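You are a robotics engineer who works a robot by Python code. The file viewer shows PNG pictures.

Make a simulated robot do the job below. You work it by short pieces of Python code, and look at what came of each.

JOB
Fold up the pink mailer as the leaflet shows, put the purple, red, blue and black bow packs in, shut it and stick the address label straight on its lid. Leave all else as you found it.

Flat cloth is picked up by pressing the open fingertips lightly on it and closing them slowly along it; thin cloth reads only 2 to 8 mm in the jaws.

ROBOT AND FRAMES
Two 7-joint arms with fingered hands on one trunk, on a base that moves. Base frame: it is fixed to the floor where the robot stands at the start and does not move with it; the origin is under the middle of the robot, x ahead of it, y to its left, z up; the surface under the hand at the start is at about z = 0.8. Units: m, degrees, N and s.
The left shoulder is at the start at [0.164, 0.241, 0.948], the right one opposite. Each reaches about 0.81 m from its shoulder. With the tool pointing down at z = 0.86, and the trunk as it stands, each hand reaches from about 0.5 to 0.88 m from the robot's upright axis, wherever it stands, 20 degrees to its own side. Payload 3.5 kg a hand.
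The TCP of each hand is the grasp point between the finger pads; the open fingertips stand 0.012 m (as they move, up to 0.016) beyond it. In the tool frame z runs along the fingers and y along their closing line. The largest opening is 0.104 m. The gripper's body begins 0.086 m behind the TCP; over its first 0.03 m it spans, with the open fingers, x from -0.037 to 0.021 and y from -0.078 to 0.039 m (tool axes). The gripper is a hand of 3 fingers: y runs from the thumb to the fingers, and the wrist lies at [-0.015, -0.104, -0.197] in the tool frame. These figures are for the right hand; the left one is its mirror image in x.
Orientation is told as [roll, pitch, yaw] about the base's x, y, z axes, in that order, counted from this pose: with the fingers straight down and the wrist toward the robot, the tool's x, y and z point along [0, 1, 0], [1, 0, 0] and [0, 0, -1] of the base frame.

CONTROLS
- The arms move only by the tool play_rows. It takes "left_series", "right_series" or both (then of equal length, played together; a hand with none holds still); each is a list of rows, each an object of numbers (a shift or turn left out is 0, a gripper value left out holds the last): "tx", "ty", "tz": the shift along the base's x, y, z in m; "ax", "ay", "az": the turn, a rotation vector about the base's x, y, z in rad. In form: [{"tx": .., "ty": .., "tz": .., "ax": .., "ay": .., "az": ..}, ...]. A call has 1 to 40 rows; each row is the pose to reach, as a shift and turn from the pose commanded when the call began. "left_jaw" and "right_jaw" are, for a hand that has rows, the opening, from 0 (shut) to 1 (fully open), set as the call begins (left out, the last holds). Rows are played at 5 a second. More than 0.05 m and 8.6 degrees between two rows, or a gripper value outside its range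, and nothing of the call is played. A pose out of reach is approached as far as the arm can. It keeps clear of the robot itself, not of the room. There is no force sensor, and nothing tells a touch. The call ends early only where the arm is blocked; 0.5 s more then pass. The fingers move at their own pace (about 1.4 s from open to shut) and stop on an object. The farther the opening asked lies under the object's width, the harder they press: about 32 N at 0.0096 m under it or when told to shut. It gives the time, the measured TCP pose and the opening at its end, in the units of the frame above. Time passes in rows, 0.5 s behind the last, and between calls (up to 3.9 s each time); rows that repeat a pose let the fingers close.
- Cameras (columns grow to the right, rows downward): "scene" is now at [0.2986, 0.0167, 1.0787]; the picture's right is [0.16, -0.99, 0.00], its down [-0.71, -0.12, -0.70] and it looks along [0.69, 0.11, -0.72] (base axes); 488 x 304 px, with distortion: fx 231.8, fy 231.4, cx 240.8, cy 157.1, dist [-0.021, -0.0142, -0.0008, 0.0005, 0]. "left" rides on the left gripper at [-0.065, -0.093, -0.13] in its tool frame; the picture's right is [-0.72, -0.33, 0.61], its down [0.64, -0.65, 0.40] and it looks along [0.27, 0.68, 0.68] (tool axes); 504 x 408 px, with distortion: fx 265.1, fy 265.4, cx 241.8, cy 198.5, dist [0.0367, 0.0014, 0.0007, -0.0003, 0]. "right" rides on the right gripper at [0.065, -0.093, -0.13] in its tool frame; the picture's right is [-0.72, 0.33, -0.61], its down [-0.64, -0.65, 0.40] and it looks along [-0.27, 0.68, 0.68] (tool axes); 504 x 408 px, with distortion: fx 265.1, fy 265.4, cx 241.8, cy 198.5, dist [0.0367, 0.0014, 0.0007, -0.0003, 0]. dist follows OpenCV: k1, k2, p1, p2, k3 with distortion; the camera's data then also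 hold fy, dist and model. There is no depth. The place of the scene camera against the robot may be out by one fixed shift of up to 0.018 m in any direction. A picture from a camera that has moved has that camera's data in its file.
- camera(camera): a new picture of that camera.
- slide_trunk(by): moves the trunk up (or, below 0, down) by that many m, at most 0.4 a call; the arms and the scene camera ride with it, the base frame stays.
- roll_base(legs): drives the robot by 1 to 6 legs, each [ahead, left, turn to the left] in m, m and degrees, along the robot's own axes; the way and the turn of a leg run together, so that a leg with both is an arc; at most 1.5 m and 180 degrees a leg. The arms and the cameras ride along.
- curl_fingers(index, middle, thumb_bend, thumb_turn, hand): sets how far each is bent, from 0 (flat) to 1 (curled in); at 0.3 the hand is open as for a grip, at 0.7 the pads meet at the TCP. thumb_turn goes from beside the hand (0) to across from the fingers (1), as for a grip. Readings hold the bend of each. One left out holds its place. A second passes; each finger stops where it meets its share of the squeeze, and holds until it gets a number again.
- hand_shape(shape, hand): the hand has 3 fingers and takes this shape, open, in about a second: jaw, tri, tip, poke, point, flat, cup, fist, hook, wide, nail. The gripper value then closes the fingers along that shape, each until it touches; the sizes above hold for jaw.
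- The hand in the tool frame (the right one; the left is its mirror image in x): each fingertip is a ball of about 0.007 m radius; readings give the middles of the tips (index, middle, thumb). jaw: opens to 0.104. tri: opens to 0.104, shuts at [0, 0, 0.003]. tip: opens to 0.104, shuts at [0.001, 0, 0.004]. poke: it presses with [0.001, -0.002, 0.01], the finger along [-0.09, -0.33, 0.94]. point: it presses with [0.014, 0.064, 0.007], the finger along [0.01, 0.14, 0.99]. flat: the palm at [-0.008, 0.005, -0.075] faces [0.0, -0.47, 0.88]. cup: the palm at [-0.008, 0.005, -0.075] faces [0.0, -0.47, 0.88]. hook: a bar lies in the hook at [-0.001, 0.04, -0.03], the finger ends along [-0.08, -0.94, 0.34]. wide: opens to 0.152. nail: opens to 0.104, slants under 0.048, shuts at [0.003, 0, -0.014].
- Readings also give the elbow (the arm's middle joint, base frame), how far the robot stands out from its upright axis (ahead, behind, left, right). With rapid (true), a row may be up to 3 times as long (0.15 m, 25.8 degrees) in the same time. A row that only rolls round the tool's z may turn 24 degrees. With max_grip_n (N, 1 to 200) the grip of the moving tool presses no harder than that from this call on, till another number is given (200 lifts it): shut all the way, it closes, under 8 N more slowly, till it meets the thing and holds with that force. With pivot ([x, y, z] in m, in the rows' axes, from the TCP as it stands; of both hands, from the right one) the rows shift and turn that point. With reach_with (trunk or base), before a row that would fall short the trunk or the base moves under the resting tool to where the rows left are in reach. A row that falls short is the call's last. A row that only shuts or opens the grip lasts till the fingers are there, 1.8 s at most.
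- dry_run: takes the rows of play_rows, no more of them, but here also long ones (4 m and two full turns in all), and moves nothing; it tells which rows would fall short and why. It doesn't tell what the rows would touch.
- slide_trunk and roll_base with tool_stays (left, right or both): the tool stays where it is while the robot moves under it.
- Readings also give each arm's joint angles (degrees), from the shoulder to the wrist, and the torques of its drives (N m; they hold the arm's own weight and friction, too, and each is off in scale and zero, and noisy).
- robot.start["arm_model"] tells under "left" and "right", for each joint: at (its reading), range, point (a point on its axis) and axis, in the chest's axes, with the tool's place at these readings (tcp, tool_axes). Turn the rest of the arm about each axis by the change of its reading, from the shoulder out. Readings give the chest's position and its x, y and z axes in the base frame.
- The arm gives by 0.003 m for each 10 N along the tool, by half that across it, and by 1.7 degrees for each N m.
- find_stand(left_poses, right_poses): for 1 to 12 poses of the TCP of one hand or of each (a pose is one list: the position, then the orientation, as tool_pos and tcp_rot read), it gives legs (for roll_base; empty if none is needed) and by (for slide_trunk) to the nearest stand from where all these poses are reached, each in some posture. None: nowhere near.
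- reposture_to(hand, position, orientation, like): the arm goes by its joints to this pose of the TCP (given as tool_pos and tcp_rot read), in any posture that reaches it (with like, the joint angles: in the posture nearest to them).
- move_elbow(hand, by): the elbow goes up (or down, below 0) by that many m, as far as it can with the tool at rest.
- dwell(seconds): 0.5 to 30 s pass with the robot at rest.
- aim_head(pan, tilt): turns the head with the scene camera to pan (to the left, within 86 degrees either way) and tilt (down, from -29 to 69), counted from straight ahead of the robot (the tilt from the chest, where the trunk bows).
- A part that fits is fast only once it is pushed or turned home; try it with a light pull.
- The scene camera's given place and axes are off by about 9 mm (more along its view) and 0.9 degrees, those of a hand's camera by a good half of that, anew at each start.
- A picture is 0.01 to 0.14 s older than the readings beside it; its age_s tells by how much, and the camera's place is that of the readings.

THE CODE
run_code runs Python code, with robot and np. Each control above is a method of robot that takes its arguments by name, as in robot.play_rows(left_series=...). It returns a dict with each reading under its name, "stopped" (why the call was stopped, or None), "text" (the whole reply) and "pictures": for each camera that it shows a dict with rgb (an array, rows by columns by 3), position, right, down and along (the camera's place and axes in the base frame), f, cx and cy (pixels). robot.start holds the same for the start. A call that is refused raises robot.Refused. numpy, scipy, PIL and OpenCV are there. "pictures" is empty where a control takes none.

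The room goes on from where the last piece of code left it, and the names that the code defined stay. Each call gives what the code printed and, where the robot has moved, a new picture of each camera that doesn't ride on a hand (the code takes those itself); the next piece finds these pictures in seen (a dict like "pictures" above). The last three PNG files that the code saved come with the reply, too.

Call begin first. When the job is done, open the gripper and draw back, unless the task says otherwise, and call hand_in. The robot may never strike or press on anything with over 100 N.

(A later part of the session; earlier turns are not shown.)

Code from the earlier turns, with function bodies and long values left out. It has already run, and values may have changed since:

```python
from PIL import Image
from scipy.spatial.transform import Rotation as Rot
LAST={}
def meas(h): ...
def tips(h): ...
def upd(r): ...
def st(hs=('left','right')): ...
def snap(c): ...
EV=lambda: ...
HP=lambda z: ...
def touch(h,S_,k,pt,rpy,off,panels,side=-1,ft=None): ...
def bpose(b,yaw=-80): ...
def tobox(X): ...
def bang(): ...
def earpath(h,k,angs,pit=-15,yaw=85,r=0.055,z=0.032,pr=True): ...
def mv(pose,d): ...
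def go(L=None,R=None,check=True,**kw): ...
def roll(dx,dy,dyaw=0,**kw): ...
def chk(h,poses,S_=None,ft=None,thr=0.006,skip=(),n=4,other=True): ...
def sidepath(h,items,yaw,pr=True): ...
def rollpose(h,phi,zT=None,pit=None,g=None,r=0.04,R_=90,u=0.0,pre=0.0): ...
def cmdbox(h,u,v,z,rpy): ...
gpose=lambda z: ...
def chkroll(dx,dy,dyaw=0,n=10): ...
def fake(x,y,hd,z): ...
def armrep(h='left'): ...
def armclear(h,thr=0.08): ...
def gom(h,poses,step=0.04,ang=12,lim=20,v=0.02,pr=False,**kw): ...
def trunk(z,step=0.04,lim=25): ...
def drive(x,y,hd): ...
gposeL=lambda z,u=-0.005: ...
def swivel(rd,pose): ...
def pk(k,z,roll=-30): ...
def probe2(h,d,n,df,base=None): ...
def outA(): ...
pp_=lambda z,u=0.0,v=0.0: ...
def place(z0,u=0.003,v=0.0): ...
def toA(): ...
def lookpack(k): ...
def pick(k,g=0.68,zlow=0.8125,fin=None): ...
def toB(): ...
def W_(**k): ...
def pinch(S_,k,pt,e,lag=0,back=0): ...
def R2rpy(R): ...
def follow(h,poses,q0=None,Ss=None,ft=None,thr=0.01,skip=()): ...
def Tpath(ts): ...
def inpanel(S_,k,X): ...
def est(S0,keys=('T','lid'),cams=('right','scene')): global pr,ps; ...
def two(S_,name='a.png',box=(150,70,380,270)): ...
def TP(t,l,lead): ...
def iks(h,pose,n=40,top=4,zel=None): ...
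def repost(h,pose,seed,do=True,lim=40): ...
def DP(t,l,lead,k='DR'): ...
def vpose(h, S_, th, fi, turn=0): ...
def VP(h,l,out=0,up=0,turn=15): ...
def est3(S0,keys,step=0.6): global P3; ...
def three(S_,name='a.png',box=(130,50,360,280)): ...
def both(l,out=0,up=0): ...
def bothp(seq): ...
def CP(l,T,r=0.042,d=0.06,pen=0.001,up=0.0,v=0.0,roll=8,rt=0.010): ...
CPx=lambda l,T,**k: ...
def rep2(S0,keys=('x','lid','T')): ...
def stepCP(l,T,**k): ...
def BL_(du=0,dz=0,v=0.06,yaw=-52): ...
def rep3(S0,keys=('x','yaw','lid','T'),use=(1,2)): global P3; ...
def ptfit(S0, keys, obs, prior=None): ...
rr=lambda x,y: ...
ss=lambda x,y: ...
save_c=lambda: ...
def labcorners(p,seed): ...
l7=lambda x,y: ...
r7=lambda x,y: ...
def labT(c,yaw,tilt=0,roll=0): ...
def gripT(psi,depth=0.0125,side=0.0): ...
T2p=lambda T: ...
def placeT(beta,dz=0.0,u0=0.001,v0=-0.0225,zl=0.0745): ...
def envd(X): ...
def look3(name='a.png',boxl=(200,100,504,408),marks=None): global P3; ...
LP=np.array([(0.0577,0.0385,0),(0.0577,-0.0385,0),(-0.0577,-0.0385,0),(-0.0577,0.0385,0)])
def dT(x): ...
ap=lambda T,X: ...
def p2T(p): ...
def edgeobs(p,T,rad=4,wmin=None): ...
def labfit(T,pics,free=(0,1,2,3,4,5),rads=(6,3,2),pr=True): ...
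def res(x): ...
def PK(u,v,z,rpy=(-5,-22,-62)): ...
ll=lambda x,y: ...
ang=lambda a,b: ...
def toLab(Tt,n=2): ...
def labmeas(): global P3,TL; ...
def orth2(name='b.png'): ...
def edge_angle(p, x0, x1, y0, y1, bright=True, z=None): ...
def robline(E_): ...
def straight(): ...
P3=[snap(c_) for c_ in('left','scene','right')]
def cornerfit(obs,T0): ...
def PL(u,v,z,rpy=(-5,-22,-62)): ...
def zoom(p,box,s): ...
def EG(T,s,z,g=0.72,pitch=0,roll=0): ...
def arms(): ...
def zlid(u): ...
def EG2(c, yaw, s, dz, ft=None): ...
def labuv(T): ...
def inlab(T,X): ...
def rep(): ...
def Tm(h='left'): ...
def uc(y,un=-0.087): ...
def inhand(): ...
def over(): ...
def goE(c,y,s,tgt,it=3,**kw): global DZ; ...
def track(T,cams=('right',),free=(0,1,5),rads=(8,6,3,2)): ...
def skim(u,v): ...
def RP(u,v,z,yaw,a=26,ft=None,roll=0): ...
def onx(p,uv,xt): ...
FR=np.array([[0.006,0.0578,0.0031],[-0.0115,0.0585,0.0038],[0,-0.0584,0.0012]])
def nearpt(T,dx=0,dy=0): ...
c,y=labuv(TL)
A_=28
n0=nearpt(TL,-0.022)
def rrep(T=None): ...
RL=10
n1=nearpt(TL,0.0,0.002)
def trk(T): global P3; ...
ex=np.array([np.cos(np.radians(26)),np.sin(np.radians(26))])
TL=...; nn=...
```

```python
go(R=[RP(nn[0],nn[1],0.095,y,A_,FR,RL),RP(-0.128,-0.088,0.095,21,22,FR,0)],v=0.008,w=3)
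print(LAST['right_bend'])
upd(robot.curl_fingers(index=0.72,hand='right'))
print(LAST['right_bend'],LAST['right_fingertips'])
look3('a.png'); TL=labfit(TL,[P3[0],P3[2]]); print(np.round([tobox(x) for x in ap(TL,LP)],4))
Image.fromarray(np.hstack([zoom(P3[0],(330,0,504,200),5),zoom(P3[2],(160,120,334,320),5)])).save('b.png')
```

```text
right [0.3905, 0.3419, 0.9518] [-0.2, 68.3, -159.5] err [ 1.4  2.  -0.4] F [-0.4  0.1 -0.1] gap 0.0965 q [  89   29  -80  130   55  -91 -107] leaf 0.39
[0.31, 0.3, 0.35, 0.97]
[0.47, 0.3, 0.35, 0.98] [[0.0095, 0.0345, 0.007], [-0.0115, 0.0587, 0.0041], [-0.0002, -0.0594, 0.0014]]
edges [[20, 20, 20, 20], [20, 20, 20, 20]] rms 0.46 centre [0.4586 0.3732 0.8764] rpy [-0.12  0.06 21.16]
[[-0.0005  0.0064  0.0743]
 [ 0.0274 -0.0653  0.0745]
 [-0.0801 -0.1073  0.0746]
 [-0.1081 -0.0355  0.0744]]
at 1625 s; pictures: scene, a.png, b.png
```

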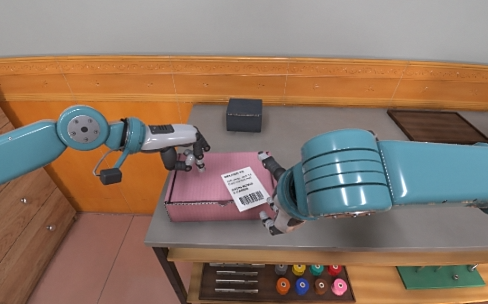

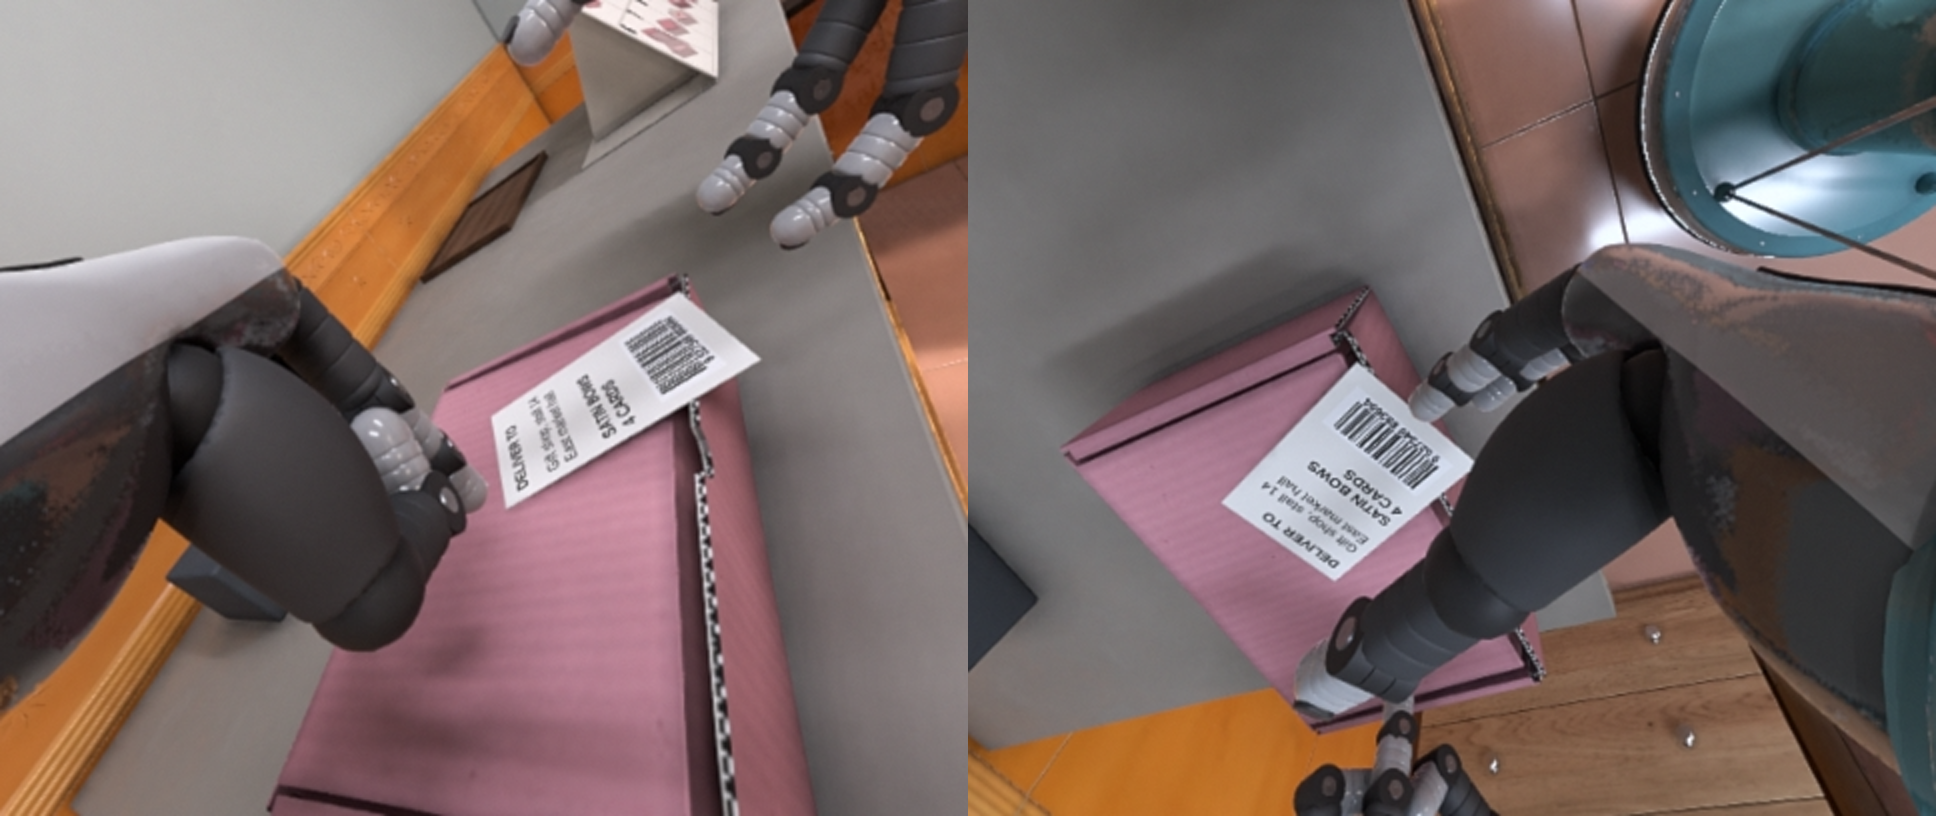

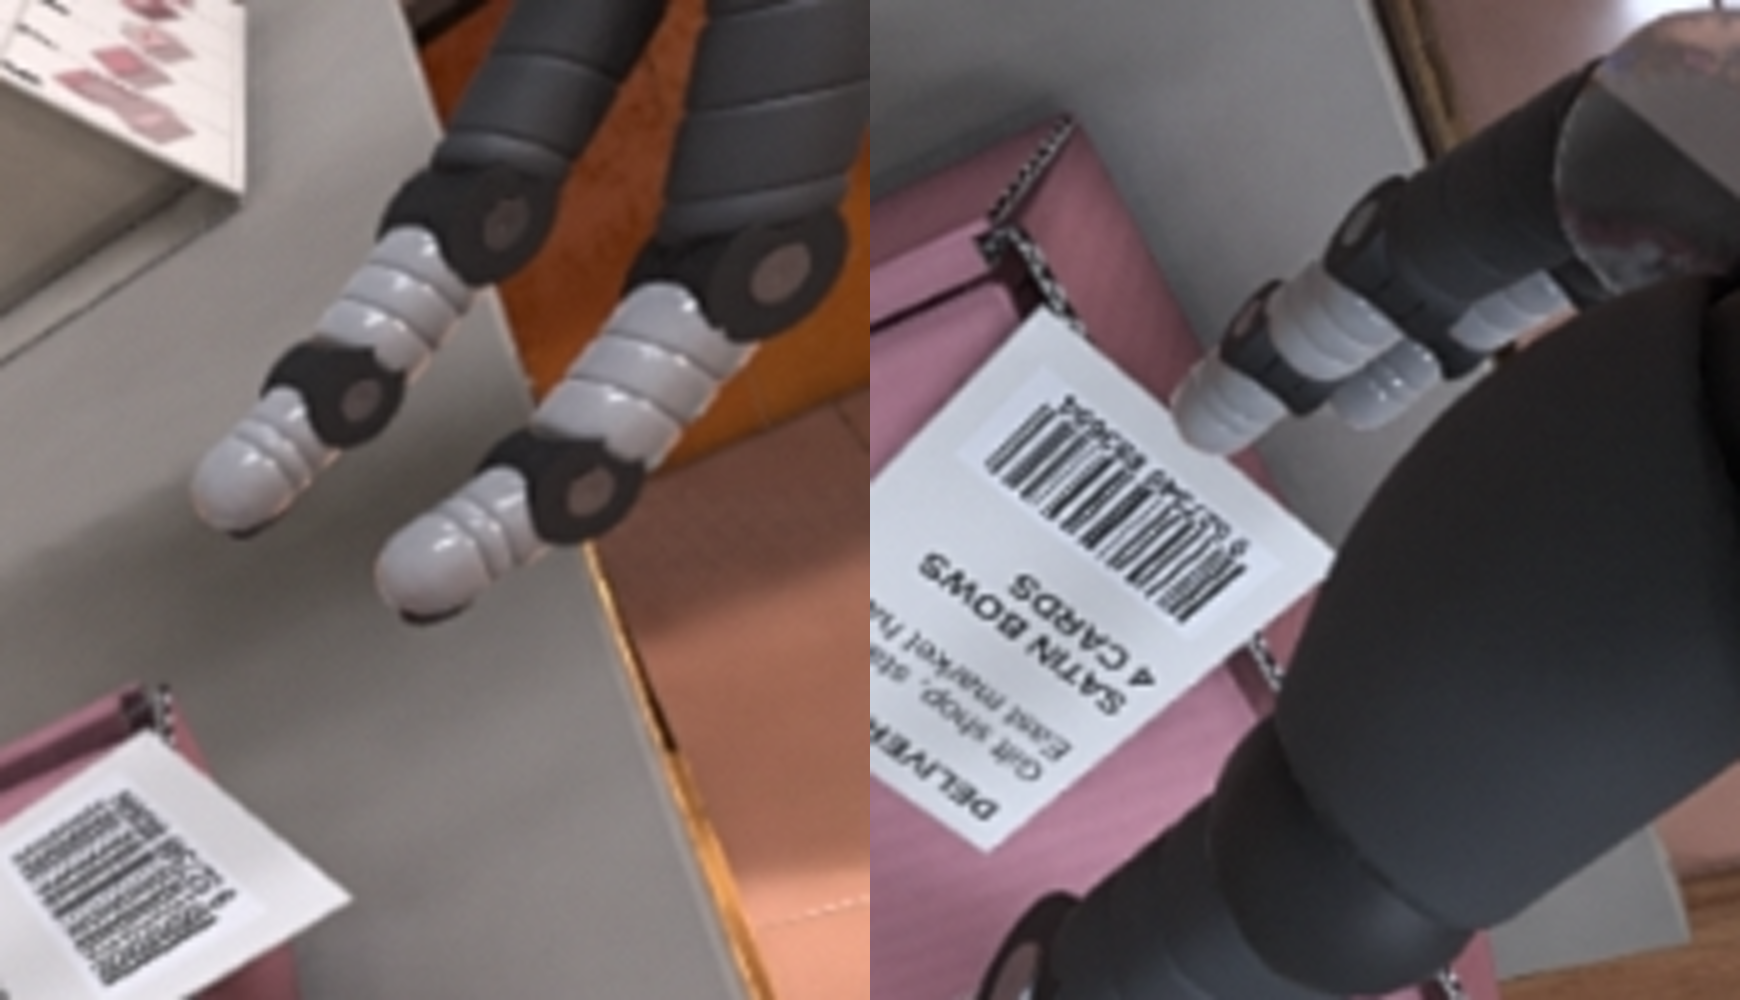

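```python
upd(robot.curl_fingers(index=0.8,hand='right')); upd(robot.dwell(seconds=1.5)); print(LAST['right_bend'],LAST['right_fingertips'])
MT=np.array([-0.0115,0.0587,0.0041]); FM=np.array([MT,MT,MT])
def MP(u,v,z,yaw,a=20): return RP(u,v,z,yaw,a,FM,0)
def rrep(T=None):
    T=TL if T is None else T; p_,R_=meas('right'); t=p_+R_@MT
    print('tip',np.round(tobox(t),4).tolist(),'in label',np.round((inlab(T,t)+[0.0577,0,0])*1000,1).tolist())
c,y=labuv(TL); n0=nearpt(TL,-0.02,0.003); n1=nearpt(TL,0.0015,0.003); print(n0,n1)
go(R=[MP(n0[0],n0[1],0.09,y),MP(n0[0],n0[1],0.061,y)],v=0.008); rrep()
go(R=MP(n1[0]-0.002,n1[1]-0.002,0.061,y),v=0.003); rrep()
look3('a.png'); TL=labfit(TL,[P3[0],P3[2]]); rrep()
```

```text
[0.76, 0.3, 0.35, 0.98] [[0.0047, -0.007, -0.0054], [-0.0115, 0.0587, 0.0041], [-0.0002, -0.0594, 0.0014]]
[-0.1138 -0.0759  0.0745] [-0.0938 -0.068   0.0745]
right [0.4047, 0.3451, 0.9188] [0.7, 69.8, -158.3] err [ 0.4  2.  -0.8] F [ 0.2  0.  -0.4] gap 0.036 q [  86   29  -84  127   47  -86 -109] leaf 0.38
tip [-0.1135, -0.0741, 0.0602] in label [-19.1, 4.6, -14.3]
right [0.4224, 0.3503, 0.9191] [0.6, 69.9, -158.3] err [ 0.1  1.5 -0.5] F [-0.   0.2 -0.5] gap 0.0355 q [  86   28  -84  122   48  -85 -111] leaf 0.39
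tip [-0.0957, -0.0688, 0.0605] in label [-0.6, 3.0, -14.0]
edges [[20, 19, 17, 20], [20, 19, 2, 3]] rms 0.83 centre [0.4588 0.3732 0.8764] rpy [-0.07  0.73 20.89]
tip [-0.0957, -0.0688, 0.0605] in label [-0.7, 2.8, -14.6]
at 1632 s; pictures: scene, a.png
```

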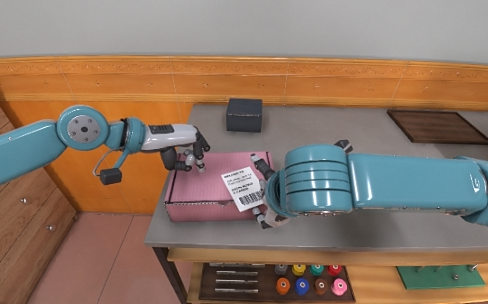

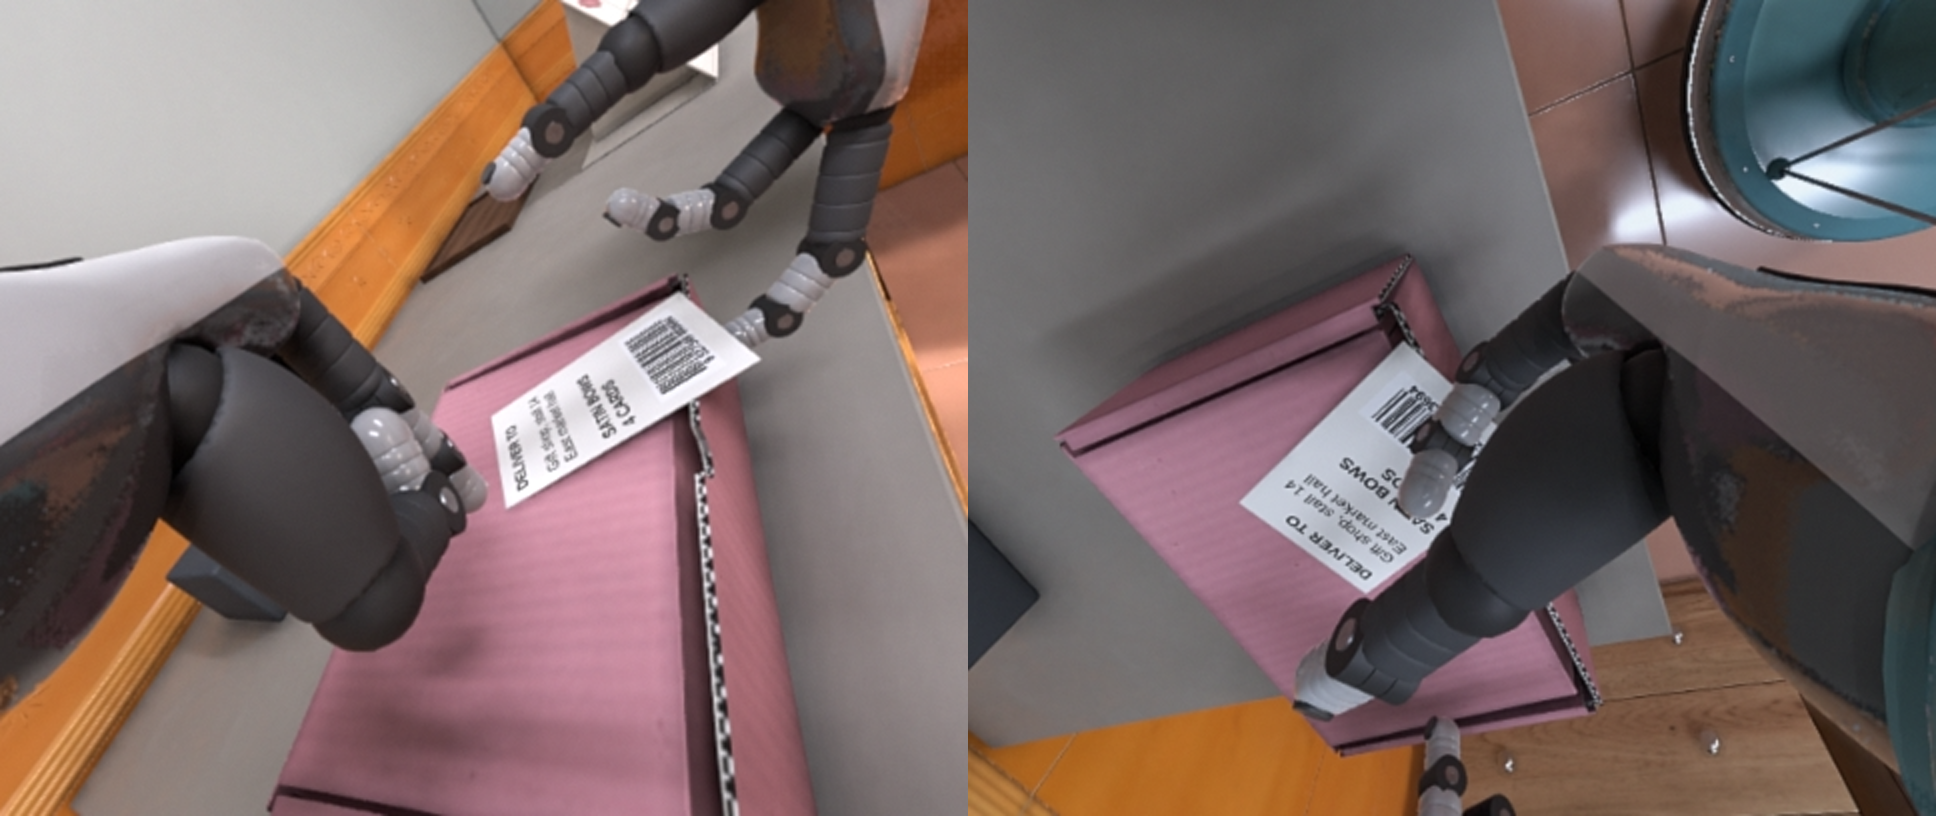

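```python
ex=np.array([np.cos(np.radians(y)),np.sin(np.radians(y))])
nn=n1[:2]+np.array([0.0007,-0.0015])
go(R=MP(nn[0],nn[1],0.062,y),v=0.002,quiet=True); TL=trk(TL)
for z in (0.066,0.071,0.076,0.081,0.086):
    k=0.0018*(max(z-0.066,0)/0.02)**2
    go(R=MP(nn[0]+k*ex[0],nn[1]+k*ex[1],z,y),v=0.0015,quiet=True,check=False); TL=trk(TL)
nn=nn+k*ex
look3('a.png',marks=ap(TL,LP))
```

```text
label [-0.0405 -0.0495] yaw 21.0 roll 0.1 tilt 0.7 far [ 0.0134 -0.0289  0.0743] tip [-0.0927, -0.0678, 0.0629] in label [2.5, 1.6, -12.8]
label [-0.0402 -0.0495] yaw 21.1 roll -0.6 tilt 1.2 far [ 0.0136 -0.0288  0.0743] tip [-0.0947, -0.0683, 0.0658] in label [0.3, 2.2, -10.9]
label [-0.0399 -0.0501] yaw 21.3 roll -0.8 tilt 3.9 far [ 0.0138 -0.0292  0.0735] tip [-0.0932, -0.0668, 0.0705] in label [2.5, 3.9, -10.6]
label [-0.0394 -0.0513] yaw 21.3 roll -1.0 tilt 6.0 far [ 0.0141 -0.0304  0.0733] tip [-0.0921, -0.0677, 0.0772] in label [3.2, 4.0, -7.8]
label [-0.039  -0.0512] yaw 21.6 roll -1.0 tilt 8.6 far [ 0.014  -0.0303  0.0735] tip [-0.0926, -0.0677, 0.0818] in label [2.5, 4.6, -8.5]
label [-0.0389 -0.0504] yaw 21.2 roll -1.0 tilt 11.4 far [ 0.0138 -0.0299  0.0735] tip [-0.0908, -0.0678, 0.0871] in label [3.7, 2.6, -8.6]
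at 1638 s; pictures: scene, a.png
```

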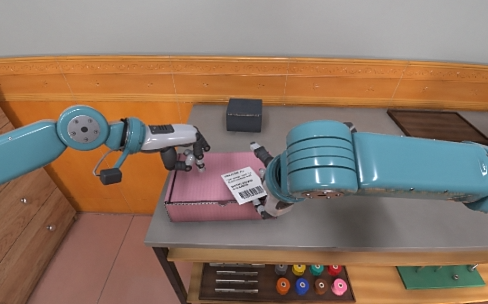

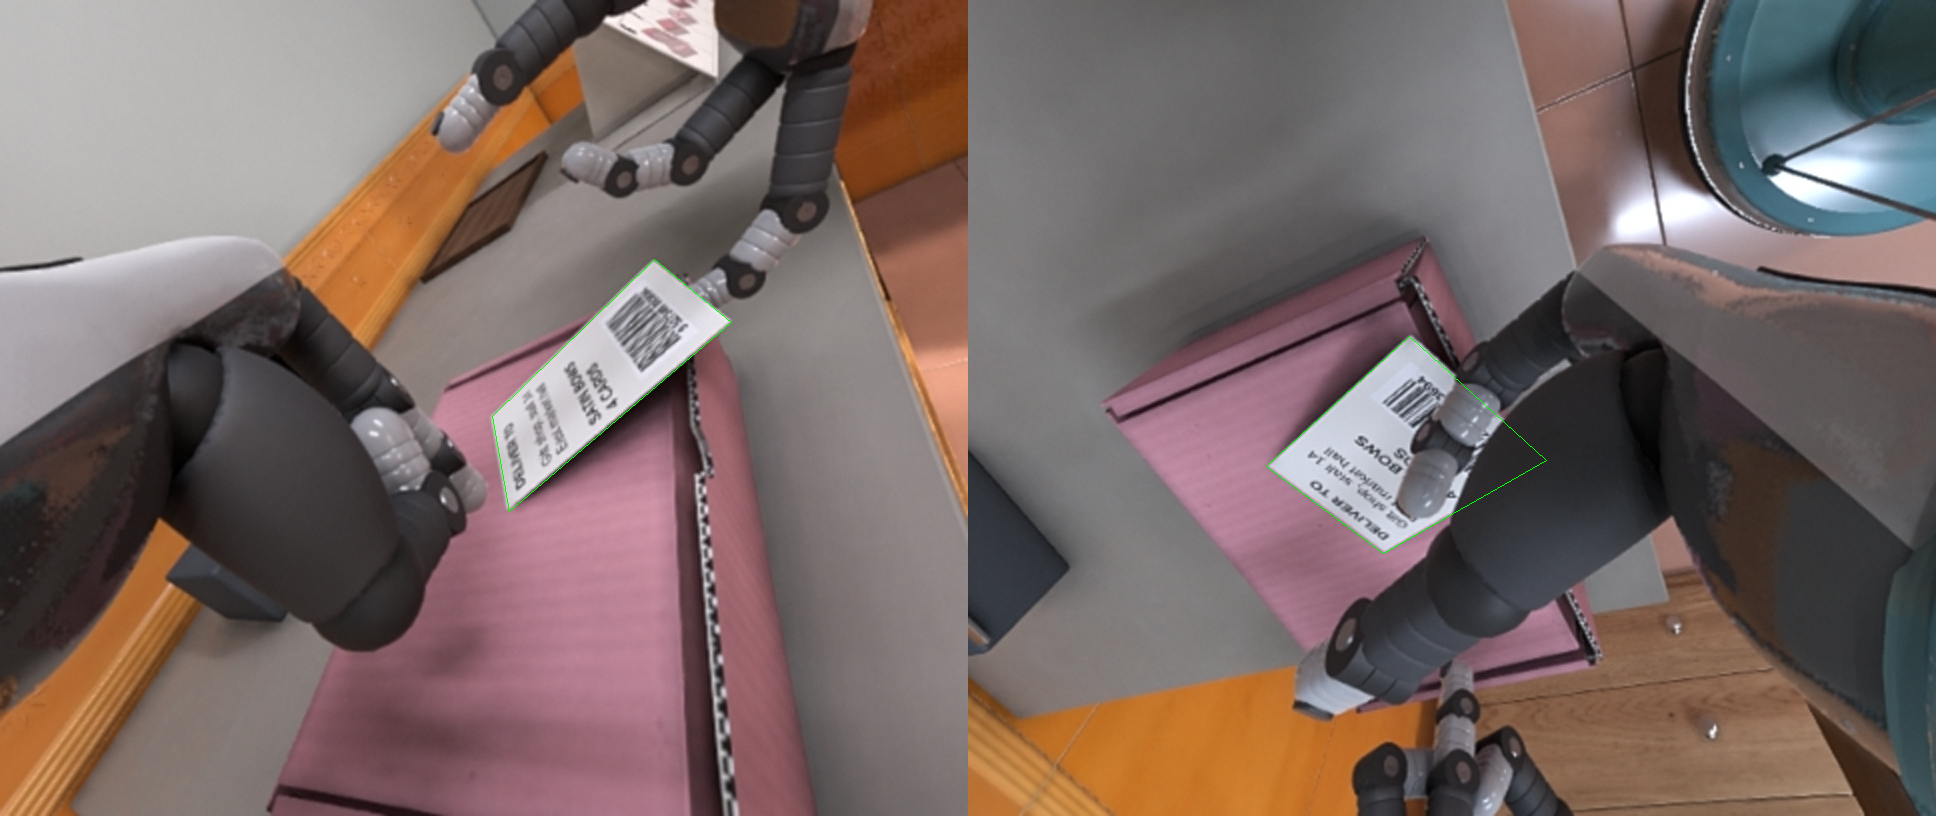

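```python
HY=y
def step(d,dyaw=0,z=0.086,a=20,v=0.0012):
    global nn,TL,HY
    d=np.array(d,float); nn=nn+d; HY+=dyaw
    go(R=MP(nn[0],nn[1],z,HY,a),v=v,w=1,quiet=True,check=False)
    e=TL[:2,0]/np.linalg.norm(TL[:2,0]); n_=np.array([-e[1],e[0]])
    far=ap(TL,[[0.0577,0,0]])[0]; Q=np.eye(4); Q[:3,:3]=Rot.from_euler('z',-(d@n_)/0.112).as_matrix(); Q[:3,3]=far-Q[:3,:3]@far+np.r_[e*(d@e),0]
    TL=trk(Q@TL)
    p_,R_=meas('right'); r=(inlab(TL,p_+R_@MT)+[0.0577,0,0])*1000
    return r[0]>0.0 and r[2]<-4
for i in range(4):
    if not step(0.004*ex): print('slip'); break
look3('a.png',marks=ap(TL,LP))
```

```text
label [-0.0375 -0.0497] yaw 21.2 roll -1.0 tilt 11.3 far [ 0.0153 -0.0292  0.0736] tip [-0.088, -0.0666, 0.0853] in label [5.4, 2.7, -10.0]
label [-0.0355 -0.0486] yaw 21.1 roll -0.9 tilt 11.8 far [ 0.0172 -0.0283  0.0738] tip [-0.0833, -0.0648, 0.0862] in label [8.2, 2.2, -9.7]
label [-0.0331 -0.0491] yaw 21.6 roll -1.1 tilt 11.4 far [ 0.0195 -0.0283  0.0732] tip [-0.0783, -0.064, 0.0849] in label [11.1, 3.0, -9.1]
label [-0.0316 -0.0469] yaw 21.2 roll -1.0 tilt 12.1 far [ 0.021  -0.0266  0.074 ] tip [-0.0743, -0.0619, 0.0862] in label [13.4, 1.6, -9.3]
at 1642 s; pictures: scene, a.png
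```

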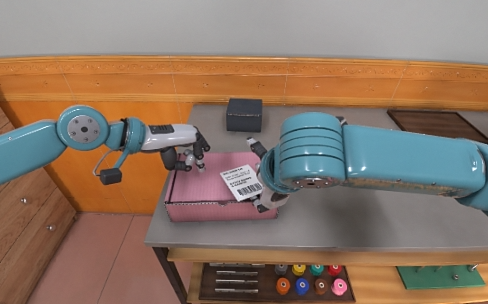

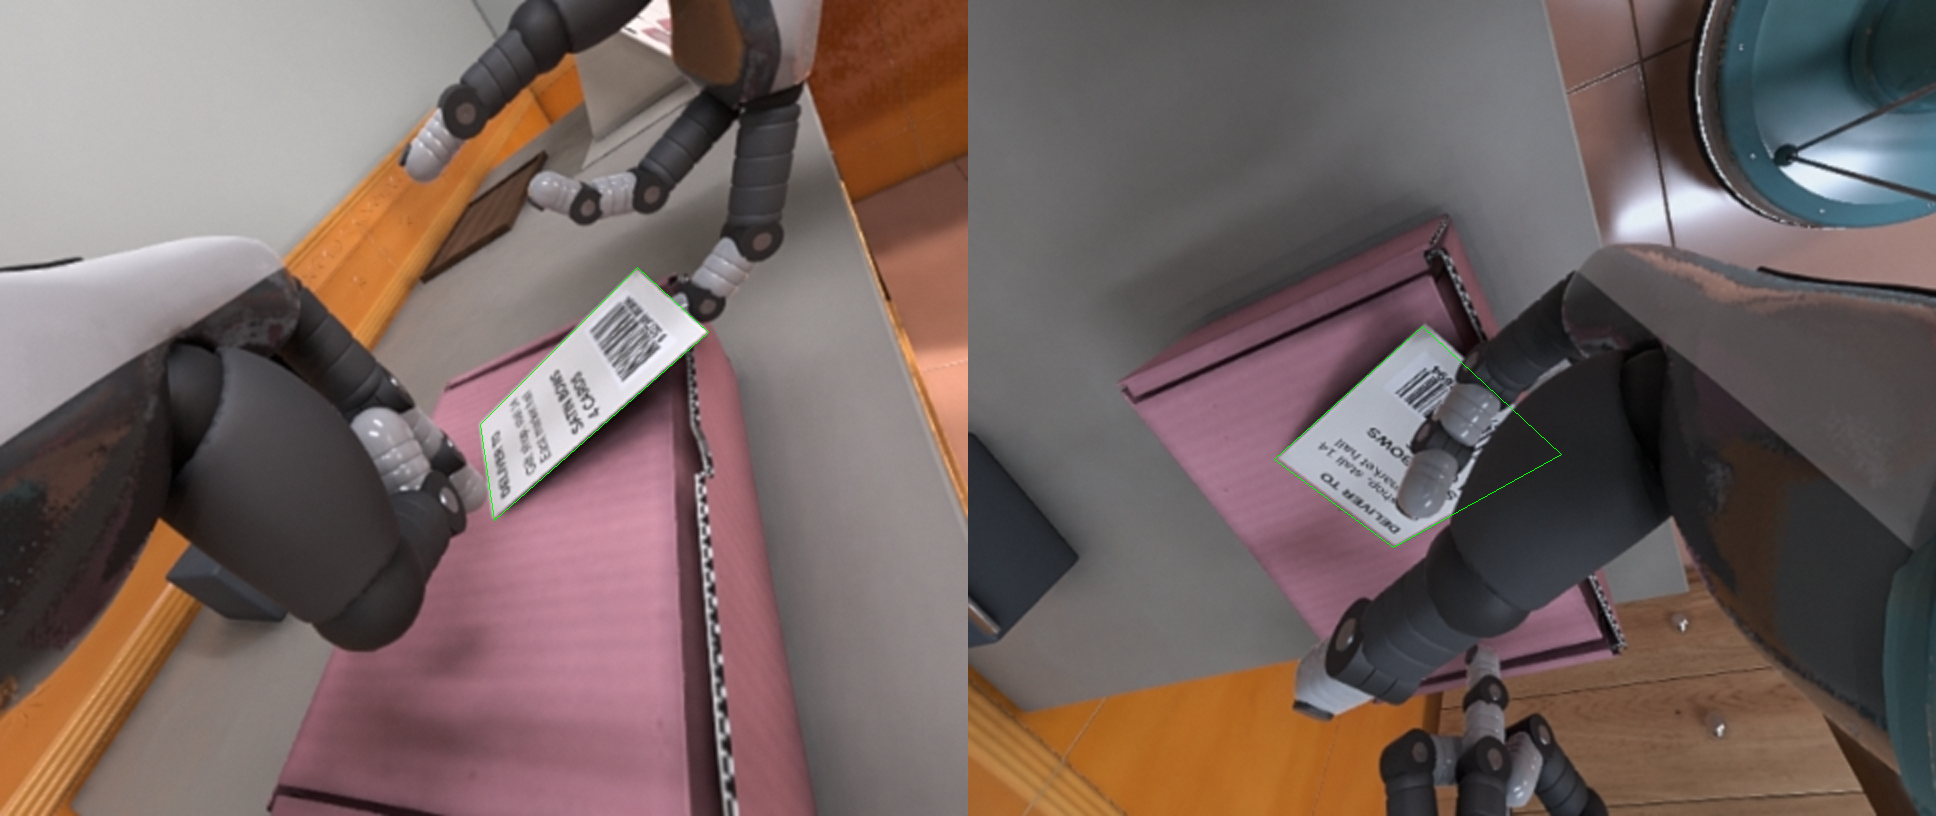

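```python
for i in range(3):
    if not step(0.004*ex): print('slip'); break
    if tobox(ap(TL,[[0.0577,0,0]])[0])[1]>-0.0235: break
for i in range(4):
    c,yy=labuv(TL); n_=np.array([-np.sin(np.radians(yy-1)),np.cos(np.radians(yy-1))])
    if not step(0.004*n_,dyaw=-2): print('slip'); break
look3('a.png',marks=ap(TL,LP))
```

```text
label [-0.0296 -0.046 ] yaw 21.4 roll -1.0 tilt 12.6 far [ 0.0228 -0.0254  0.0737] tip [-0.0725, -0.0611, 0.0857] in label [13.4, 1.7, -10.5]
label [-0.0268 -0.0456] yaw 21.3 roll -1.0 tilt 12.2 far [ 0.0258 -0.0252  0.0737] tip [-0.0695, -0.0595, 0.0862] in label [13.8, 2.7, -9.1]
label [-0.024  -0.0439] yaw 20.7 roll -1.0 tilt 12.3 far [ 0.0288 -0.024   0.0738] tip [-0.0653, -0.0569, 0.0862] in label [15.4, 2.6, -9.0]
label [-0.0243 -0.0417] yaw 19.1 roll -1.0 tilt 12.5 far [ 0.0289 -0.0233  0.0738] tip [-0.0657, -0.0549, 0.0859] in label [15.4, 1.3, -9.9]
label [-0.025  -0.0399] yaw 16.8 roll -1.1 tilt 12.4 far [ 0.029  -0.0236  0.0733] tip [-0.0672, -0.0503, 0.0857] in label [15.3, 2.4, -9.3]
label [-0.0251 -0.0368] yaw 14.7 roll -0.9 tilt 12.6 far [ 0.0294 -0.0226  0.0739] tip [-0.0686, -0.0462, 0.0861] in label [14.4, 2.1, -10.0]
label [-0.0251 -0.0357] yaw 12.9 roll -1.0 tilt 12.4 far [ 0.0299 -0.0231  0.0734] tip [-0.0703, -0.0432, 0.0851] in label [13.2, 3.0, -10.4]
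at 1649 s; pictures: scene, a.png
```

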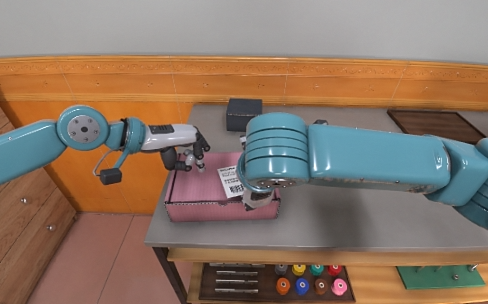

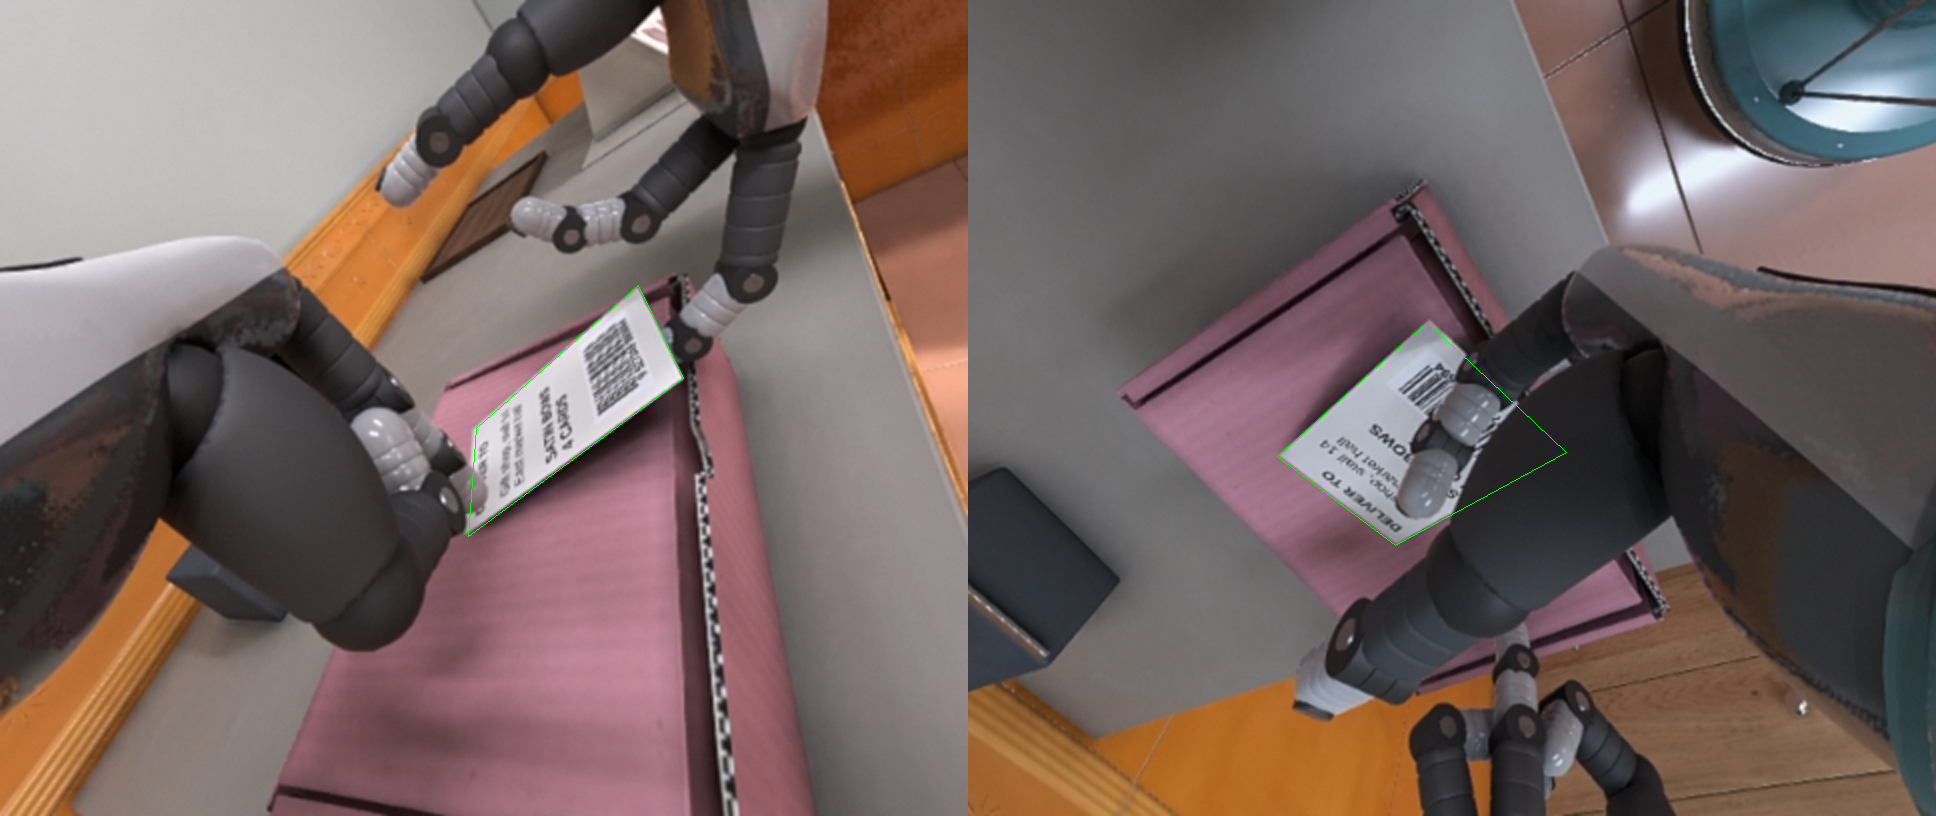

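```python
print(arms())
gom('left',[PL(0.012,0.05,0.13)],lim=8,v=0.012); print(arms())
TL=trk(TL)
for i in range(8):
    c,yy=labuv(TL)
    if yy<0.6: break
    dy=min(2.0,yy); n_=np.array([-np.sin(np.radians(yy-1)),np.cos(np.radians(yy-1))]); e_=np.array([n_[1],-n_[0]])
    if not step(0.00195*dy*n_+0.0007*e_,dyaw=-dy): print('slip'); break
print(arms(),HY); st()
look3('a.png',marks=ap(TL,LP))
```

```text
(65, 'idx', 'thtip')
left [0.514, 0.4772, 0.9338] [-4.9, -22.0, -62.4] err [ 0.3  1.3 -0.5] F [-0.3  0.5  0.4] gap 0.0004 q [ 83  43 -72  88 106 -41 -30] 
  elbow [0.2482, 0.8186, 1.0606] {}
(85, 'idx', 'thtip')
label [-0.0251 -0.0355] yaw 13.1 roll -0.8 tilt 11.8 far [ 0.0299 -0.0227  0.0735] tip [-0.0703, -0.0431, 0.0852] in label [13.0, 3.0, -9.4]
label [-0.025  -0.0322] yaw 11.1 roll -0.6 tilt 12.0 far [ 0.0304 -0.0213  0.0741] tip [-0.0695, -0.0388, 0.0862] in label [13.7, 2.1, -9.2]
label [-0.0249 -0.0293] yaw 8.6 roll -0.5 tilt 12.0 far [ 0.0309 -0.0209  0.0742] tip [-0.0698, -0.0339, 0.0855] in label [13.8, 2.3, -10.1]
label [-0.024  -0.0277] yaw 6.7 roll -0.6 tilt 11.7 far [ 0.0321 -0.0211  0.0739] tip [-0.0697, -0.031, 0.0863] in label [12.7, 2.1, -8.6]
label [-0.0241 -0.0252] yaw 4.7 roll -0.4 tilt 11.4 far [ 0.0323 -0.0206  0.0743] tip [-0.0702, -0.027, 0.086] in label [12.5, 2.1, -8.7]
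label [-0.0235 -0.0242] yaw 3.0 roll -0.6 tilt 11.9 far [ 0.0329 -0.0212  0.0735] tip [-0.07, -0.0229, 0.087] in label [12.0, 3.8, -8.0]
label [-0.0231 -0.0208] yaw 1.0 roll -0.4 tilt 12.1 far [ 0.0334 -0.0198  0.0742] tip [-0.0695, -0.019, 0.0868] in label [12.2, 2.7, -9.1]
label [-0.0226 -0.0191] yaw 0.2 roll -0.2 tilt 12.5 far [ 0.0338 -0.0188  0.0747] tip [-0.0681, -0.0178, 0.0872] in label [13.3, 1.5, -9.8]
(71, 'idx', 'thtip') 0.3018841519647766
left [0.5137, 0.4771, 0.9336] [-4.9, -22.0, -62.4] err [-0.   1.2 -0.7] F [ 0.  -0.1 -0. ] gap 0.0004 q [ 83  43 -73  88 106 -41 -30] 
right [0.4472, 0.3945, 0.9458] [0.4, 69.9, -179.6] err [-0.2  0.   1.2] F [-0.6  0.3 -0.4] gap 0.0355 q [ 90   8 -82 105  47 -99 -93] leaf 0.46
at 1657 s; pictures: scene, a.png
```

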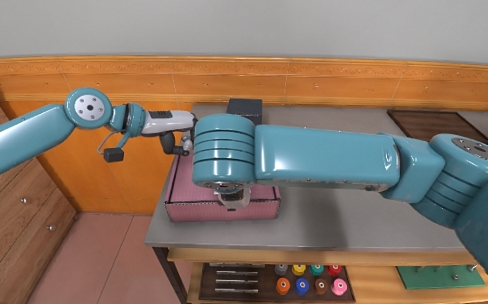

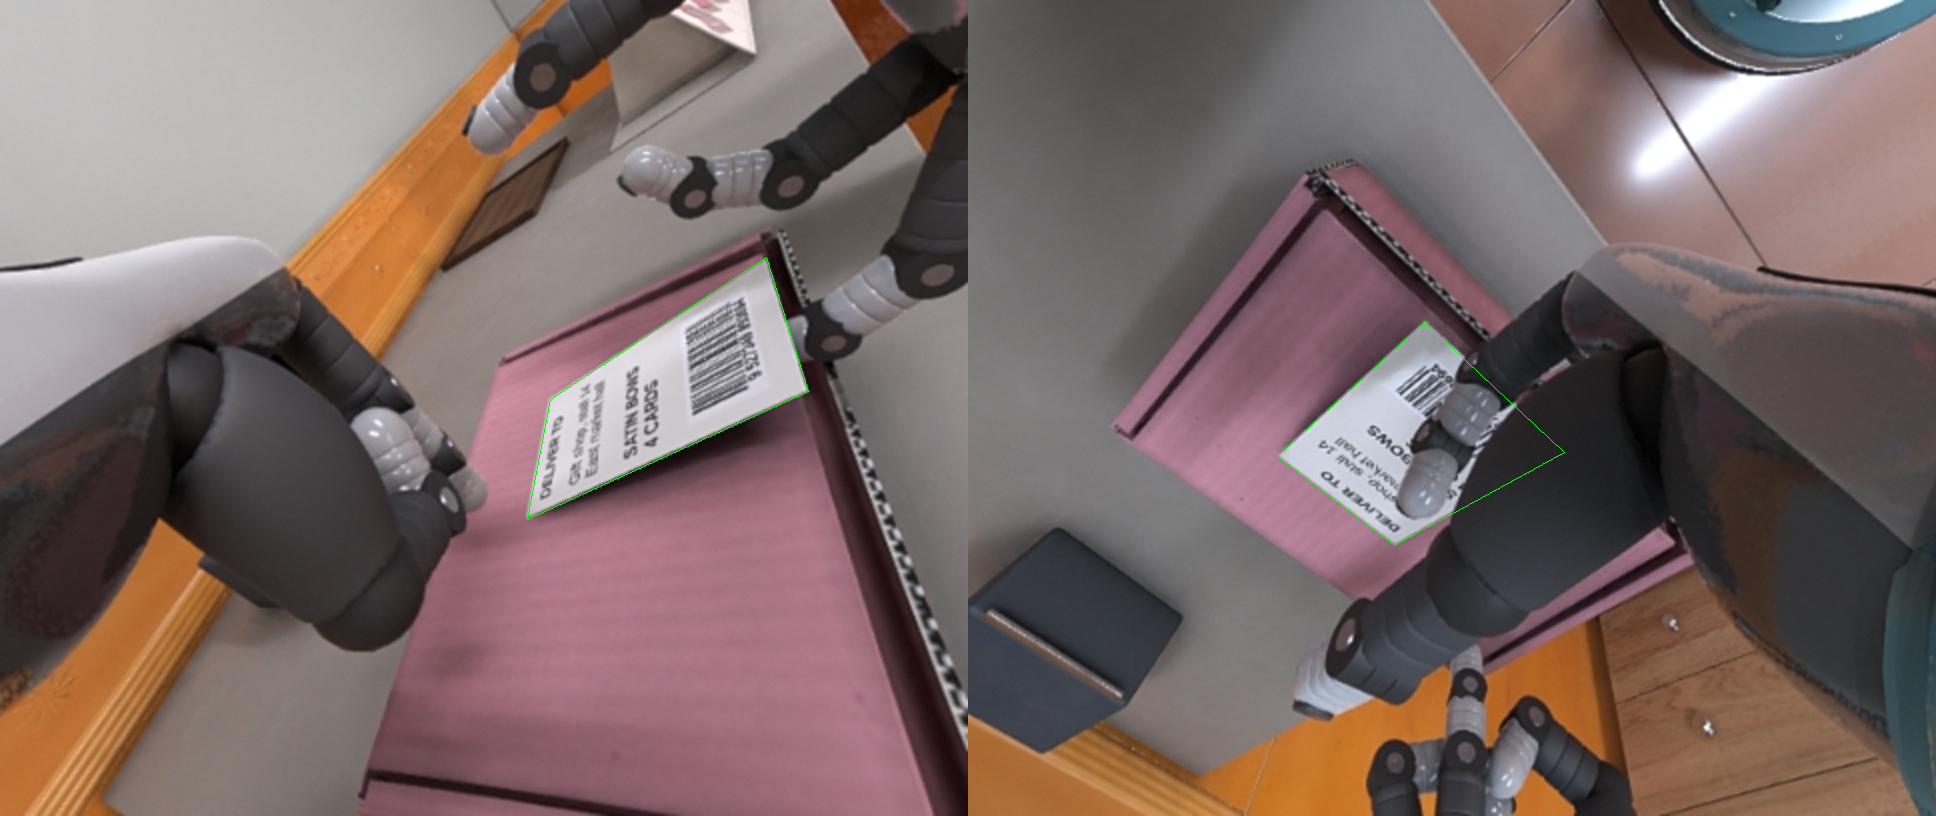

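```python
def far(): return tobox(ap(TL,[[0.0577,0,0]])[0])
def swing(tgt,tol=0.4,n=6,**kw):
    for i in range(n):
        c,yy=labuv(TL); dy=np.clip(yy-tgt,-2,2)
        if abs(dy)<tol: break
        n_=np.array([-np.sin(np.radians(yy)),np.cos(np.radians(yy))])
        if not step(0.00185*dy*n_,**kw): print('slip'); return False
    return True
ok=swing(-4.5,0.8)
for i in range(8):
    if not ok or far()[0]>0.051: break
    c,yy=labuv(TL); e_=np.array([np.cos(np.radians(yy)),np.sin(np.radians(yy))])
    ok=step(0.004*e_)
print(arms())
look3('a.png',marks=ap(TL,LP))
```

```text
label [-0.0222 -0.0183] yaw -1.5 roll -0.2 tilt 11.5 far [ 0.0344 -0.0197  0.0742] tip [-0.068, -0.0155, 0.0858] in label [12.7, 1.6, -8.9]
label [-0.0212 -0.017 ] yaw -3.3 roll -0.2 tilt 11.0 far [ 0.0354 -0.0202  0.0739] tip [-0.0679, -0.0093, 0.0857] in label [11.3, 5.0, -8.1]
label [-0.0219 -0.0144] yaw -4.7 roll -0.2 tilt 11.6 far [ 0.0344 -0.0191  0.0743] tip [-0.0683, -0.0085, 0.0863] in label [11.9, 2.1, -8.9]
label [-0.0187 -0.0135] yaw -5.2 roll -0.2 tilt 11.9 far [ 0.0375 -0.0186  0.0748] tip [-0.0619, -0.0079, 0.0854] in label [15.4, 1.7, -10.3]
label [-0.0159 -0.0148] yaw -5.2 roll -0.3 tilt 12.3 far [ 0.0402 -0.0199  0.0743] tip [-0.0595, -0.0093, 0.0863] in label [14.8, 1.7, -9.5]
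label [-0.0128 -0.0154] yaw -4.9 roll -0.3 tilt 12.1 far [ 0.0434 -0.0202  0.0745] tip [-0.0562, -0.0101, 0.087] in label [14.9, 1.6, -8.7]
label [-0.0097 -0.0159] yaw -5.8 roll -0.5 tilt 12.3 far [ 0.0464 -0.0216  0.0737] tip [-0.0517, -0.0081, 0.0866] in label [15.9, 3.6, -8.5]
label [-0.0071 -0.0147] yaw -6.2 roll -0.3 tilt 12.3 far [ 0.0489 -0.0208  0.0749] tip [-0.0471, -0.0089, 0.0858] in label [18.5, 1.4, -9.9]
label [-0.0037 -0.0158] yaw -6.0 roll -0.4 tilt 12.7 far [ 0.0523 -0.0216  0.0747] tip [-0.0422, -0.0099, 0.0857] in label [20.1, 1.9, -10.1]
(54, 'idx', 'thtip')
at 1666 s; pictures: scene, a.png
```

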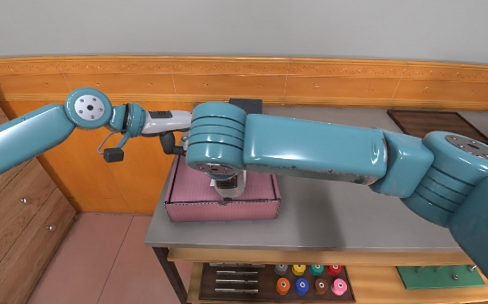

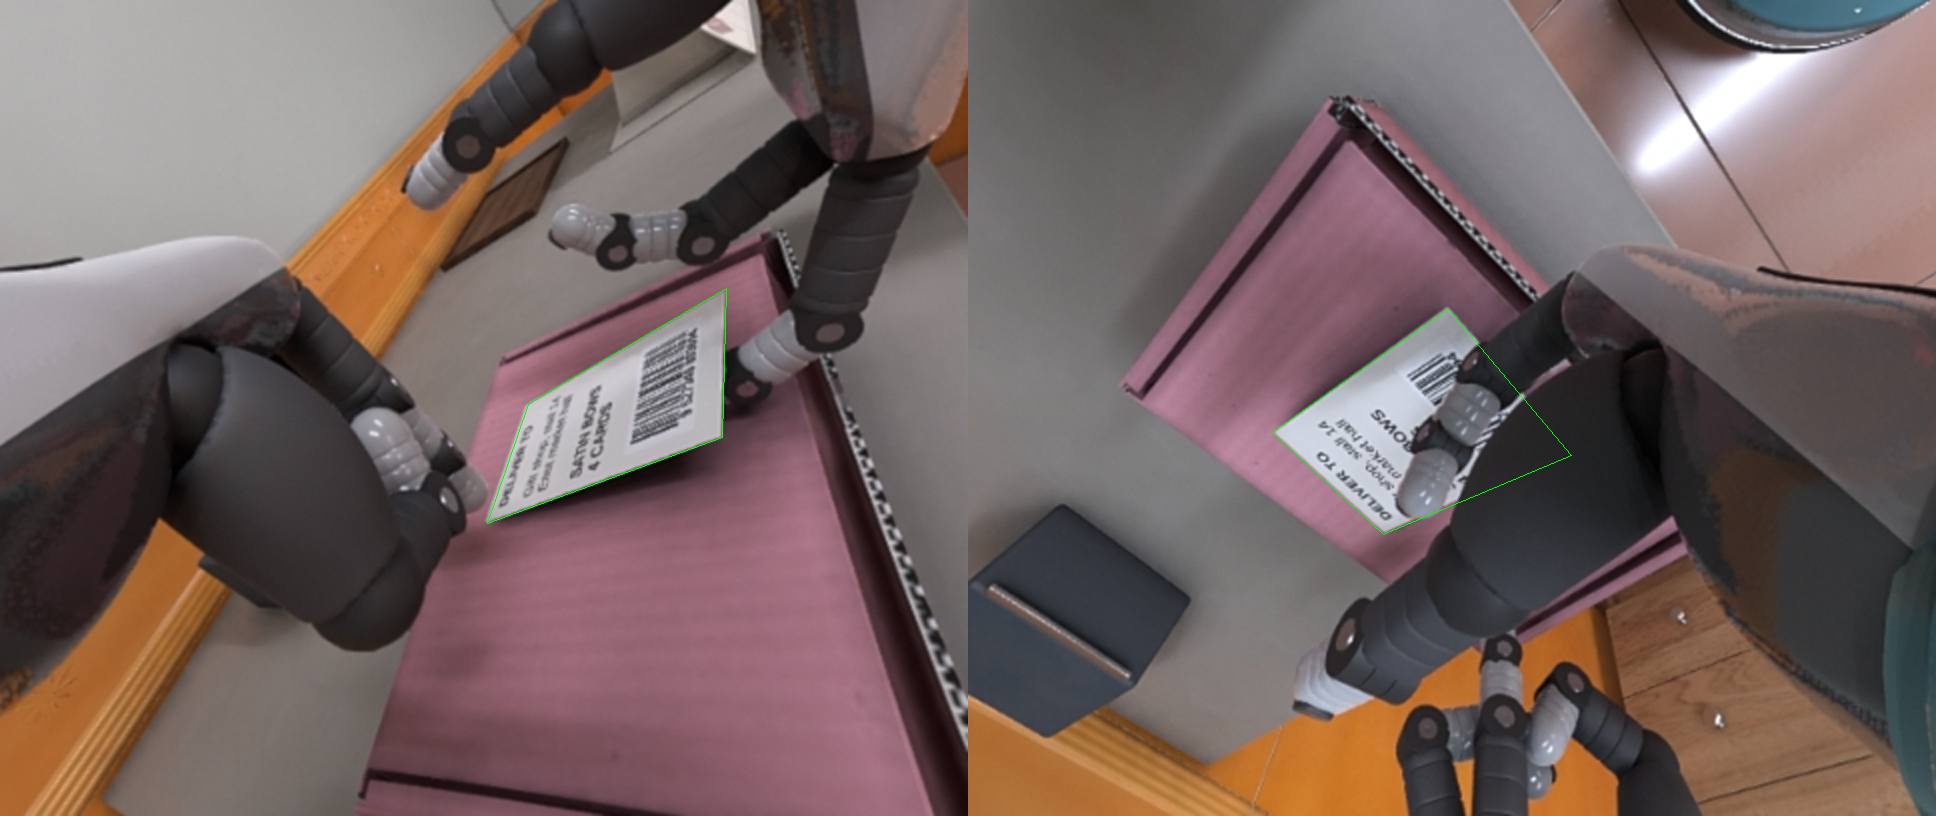

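```python
ok=swing(-0.3,0.5,n=7)
look3('a.png',marks=ap(TL,LP)); orth2('b.png')
```

```text
label [-0.0028 -0.0187] yaw -3.6 roll -0.3 tilt 12.1 far [ 0.0535 -0.0223  0.0745] tip [-0.043, -0.012, 0.086] in label [18.2, 4.3, -9.0]
label [-0.0036 -0.0207] yaw -1.8 roll -0.5 tilt 12.4 far [ 0.0527 -0.0225  0.0745] tip [-0.0429, -0.0172, 0.0867] in label [19.3, 2.3, -8.7]
label [-0.0038 -0.0229] yaw -0.1 roll -0.6 tilt 12.6 far [ 0.0525 -0.0229  0.0744] tip [-0.0444, -0.0211, 0.0866] in label [18.2, 1.8, -9.2]
at 1669 s; pictures: scene, a.png, b.png
```

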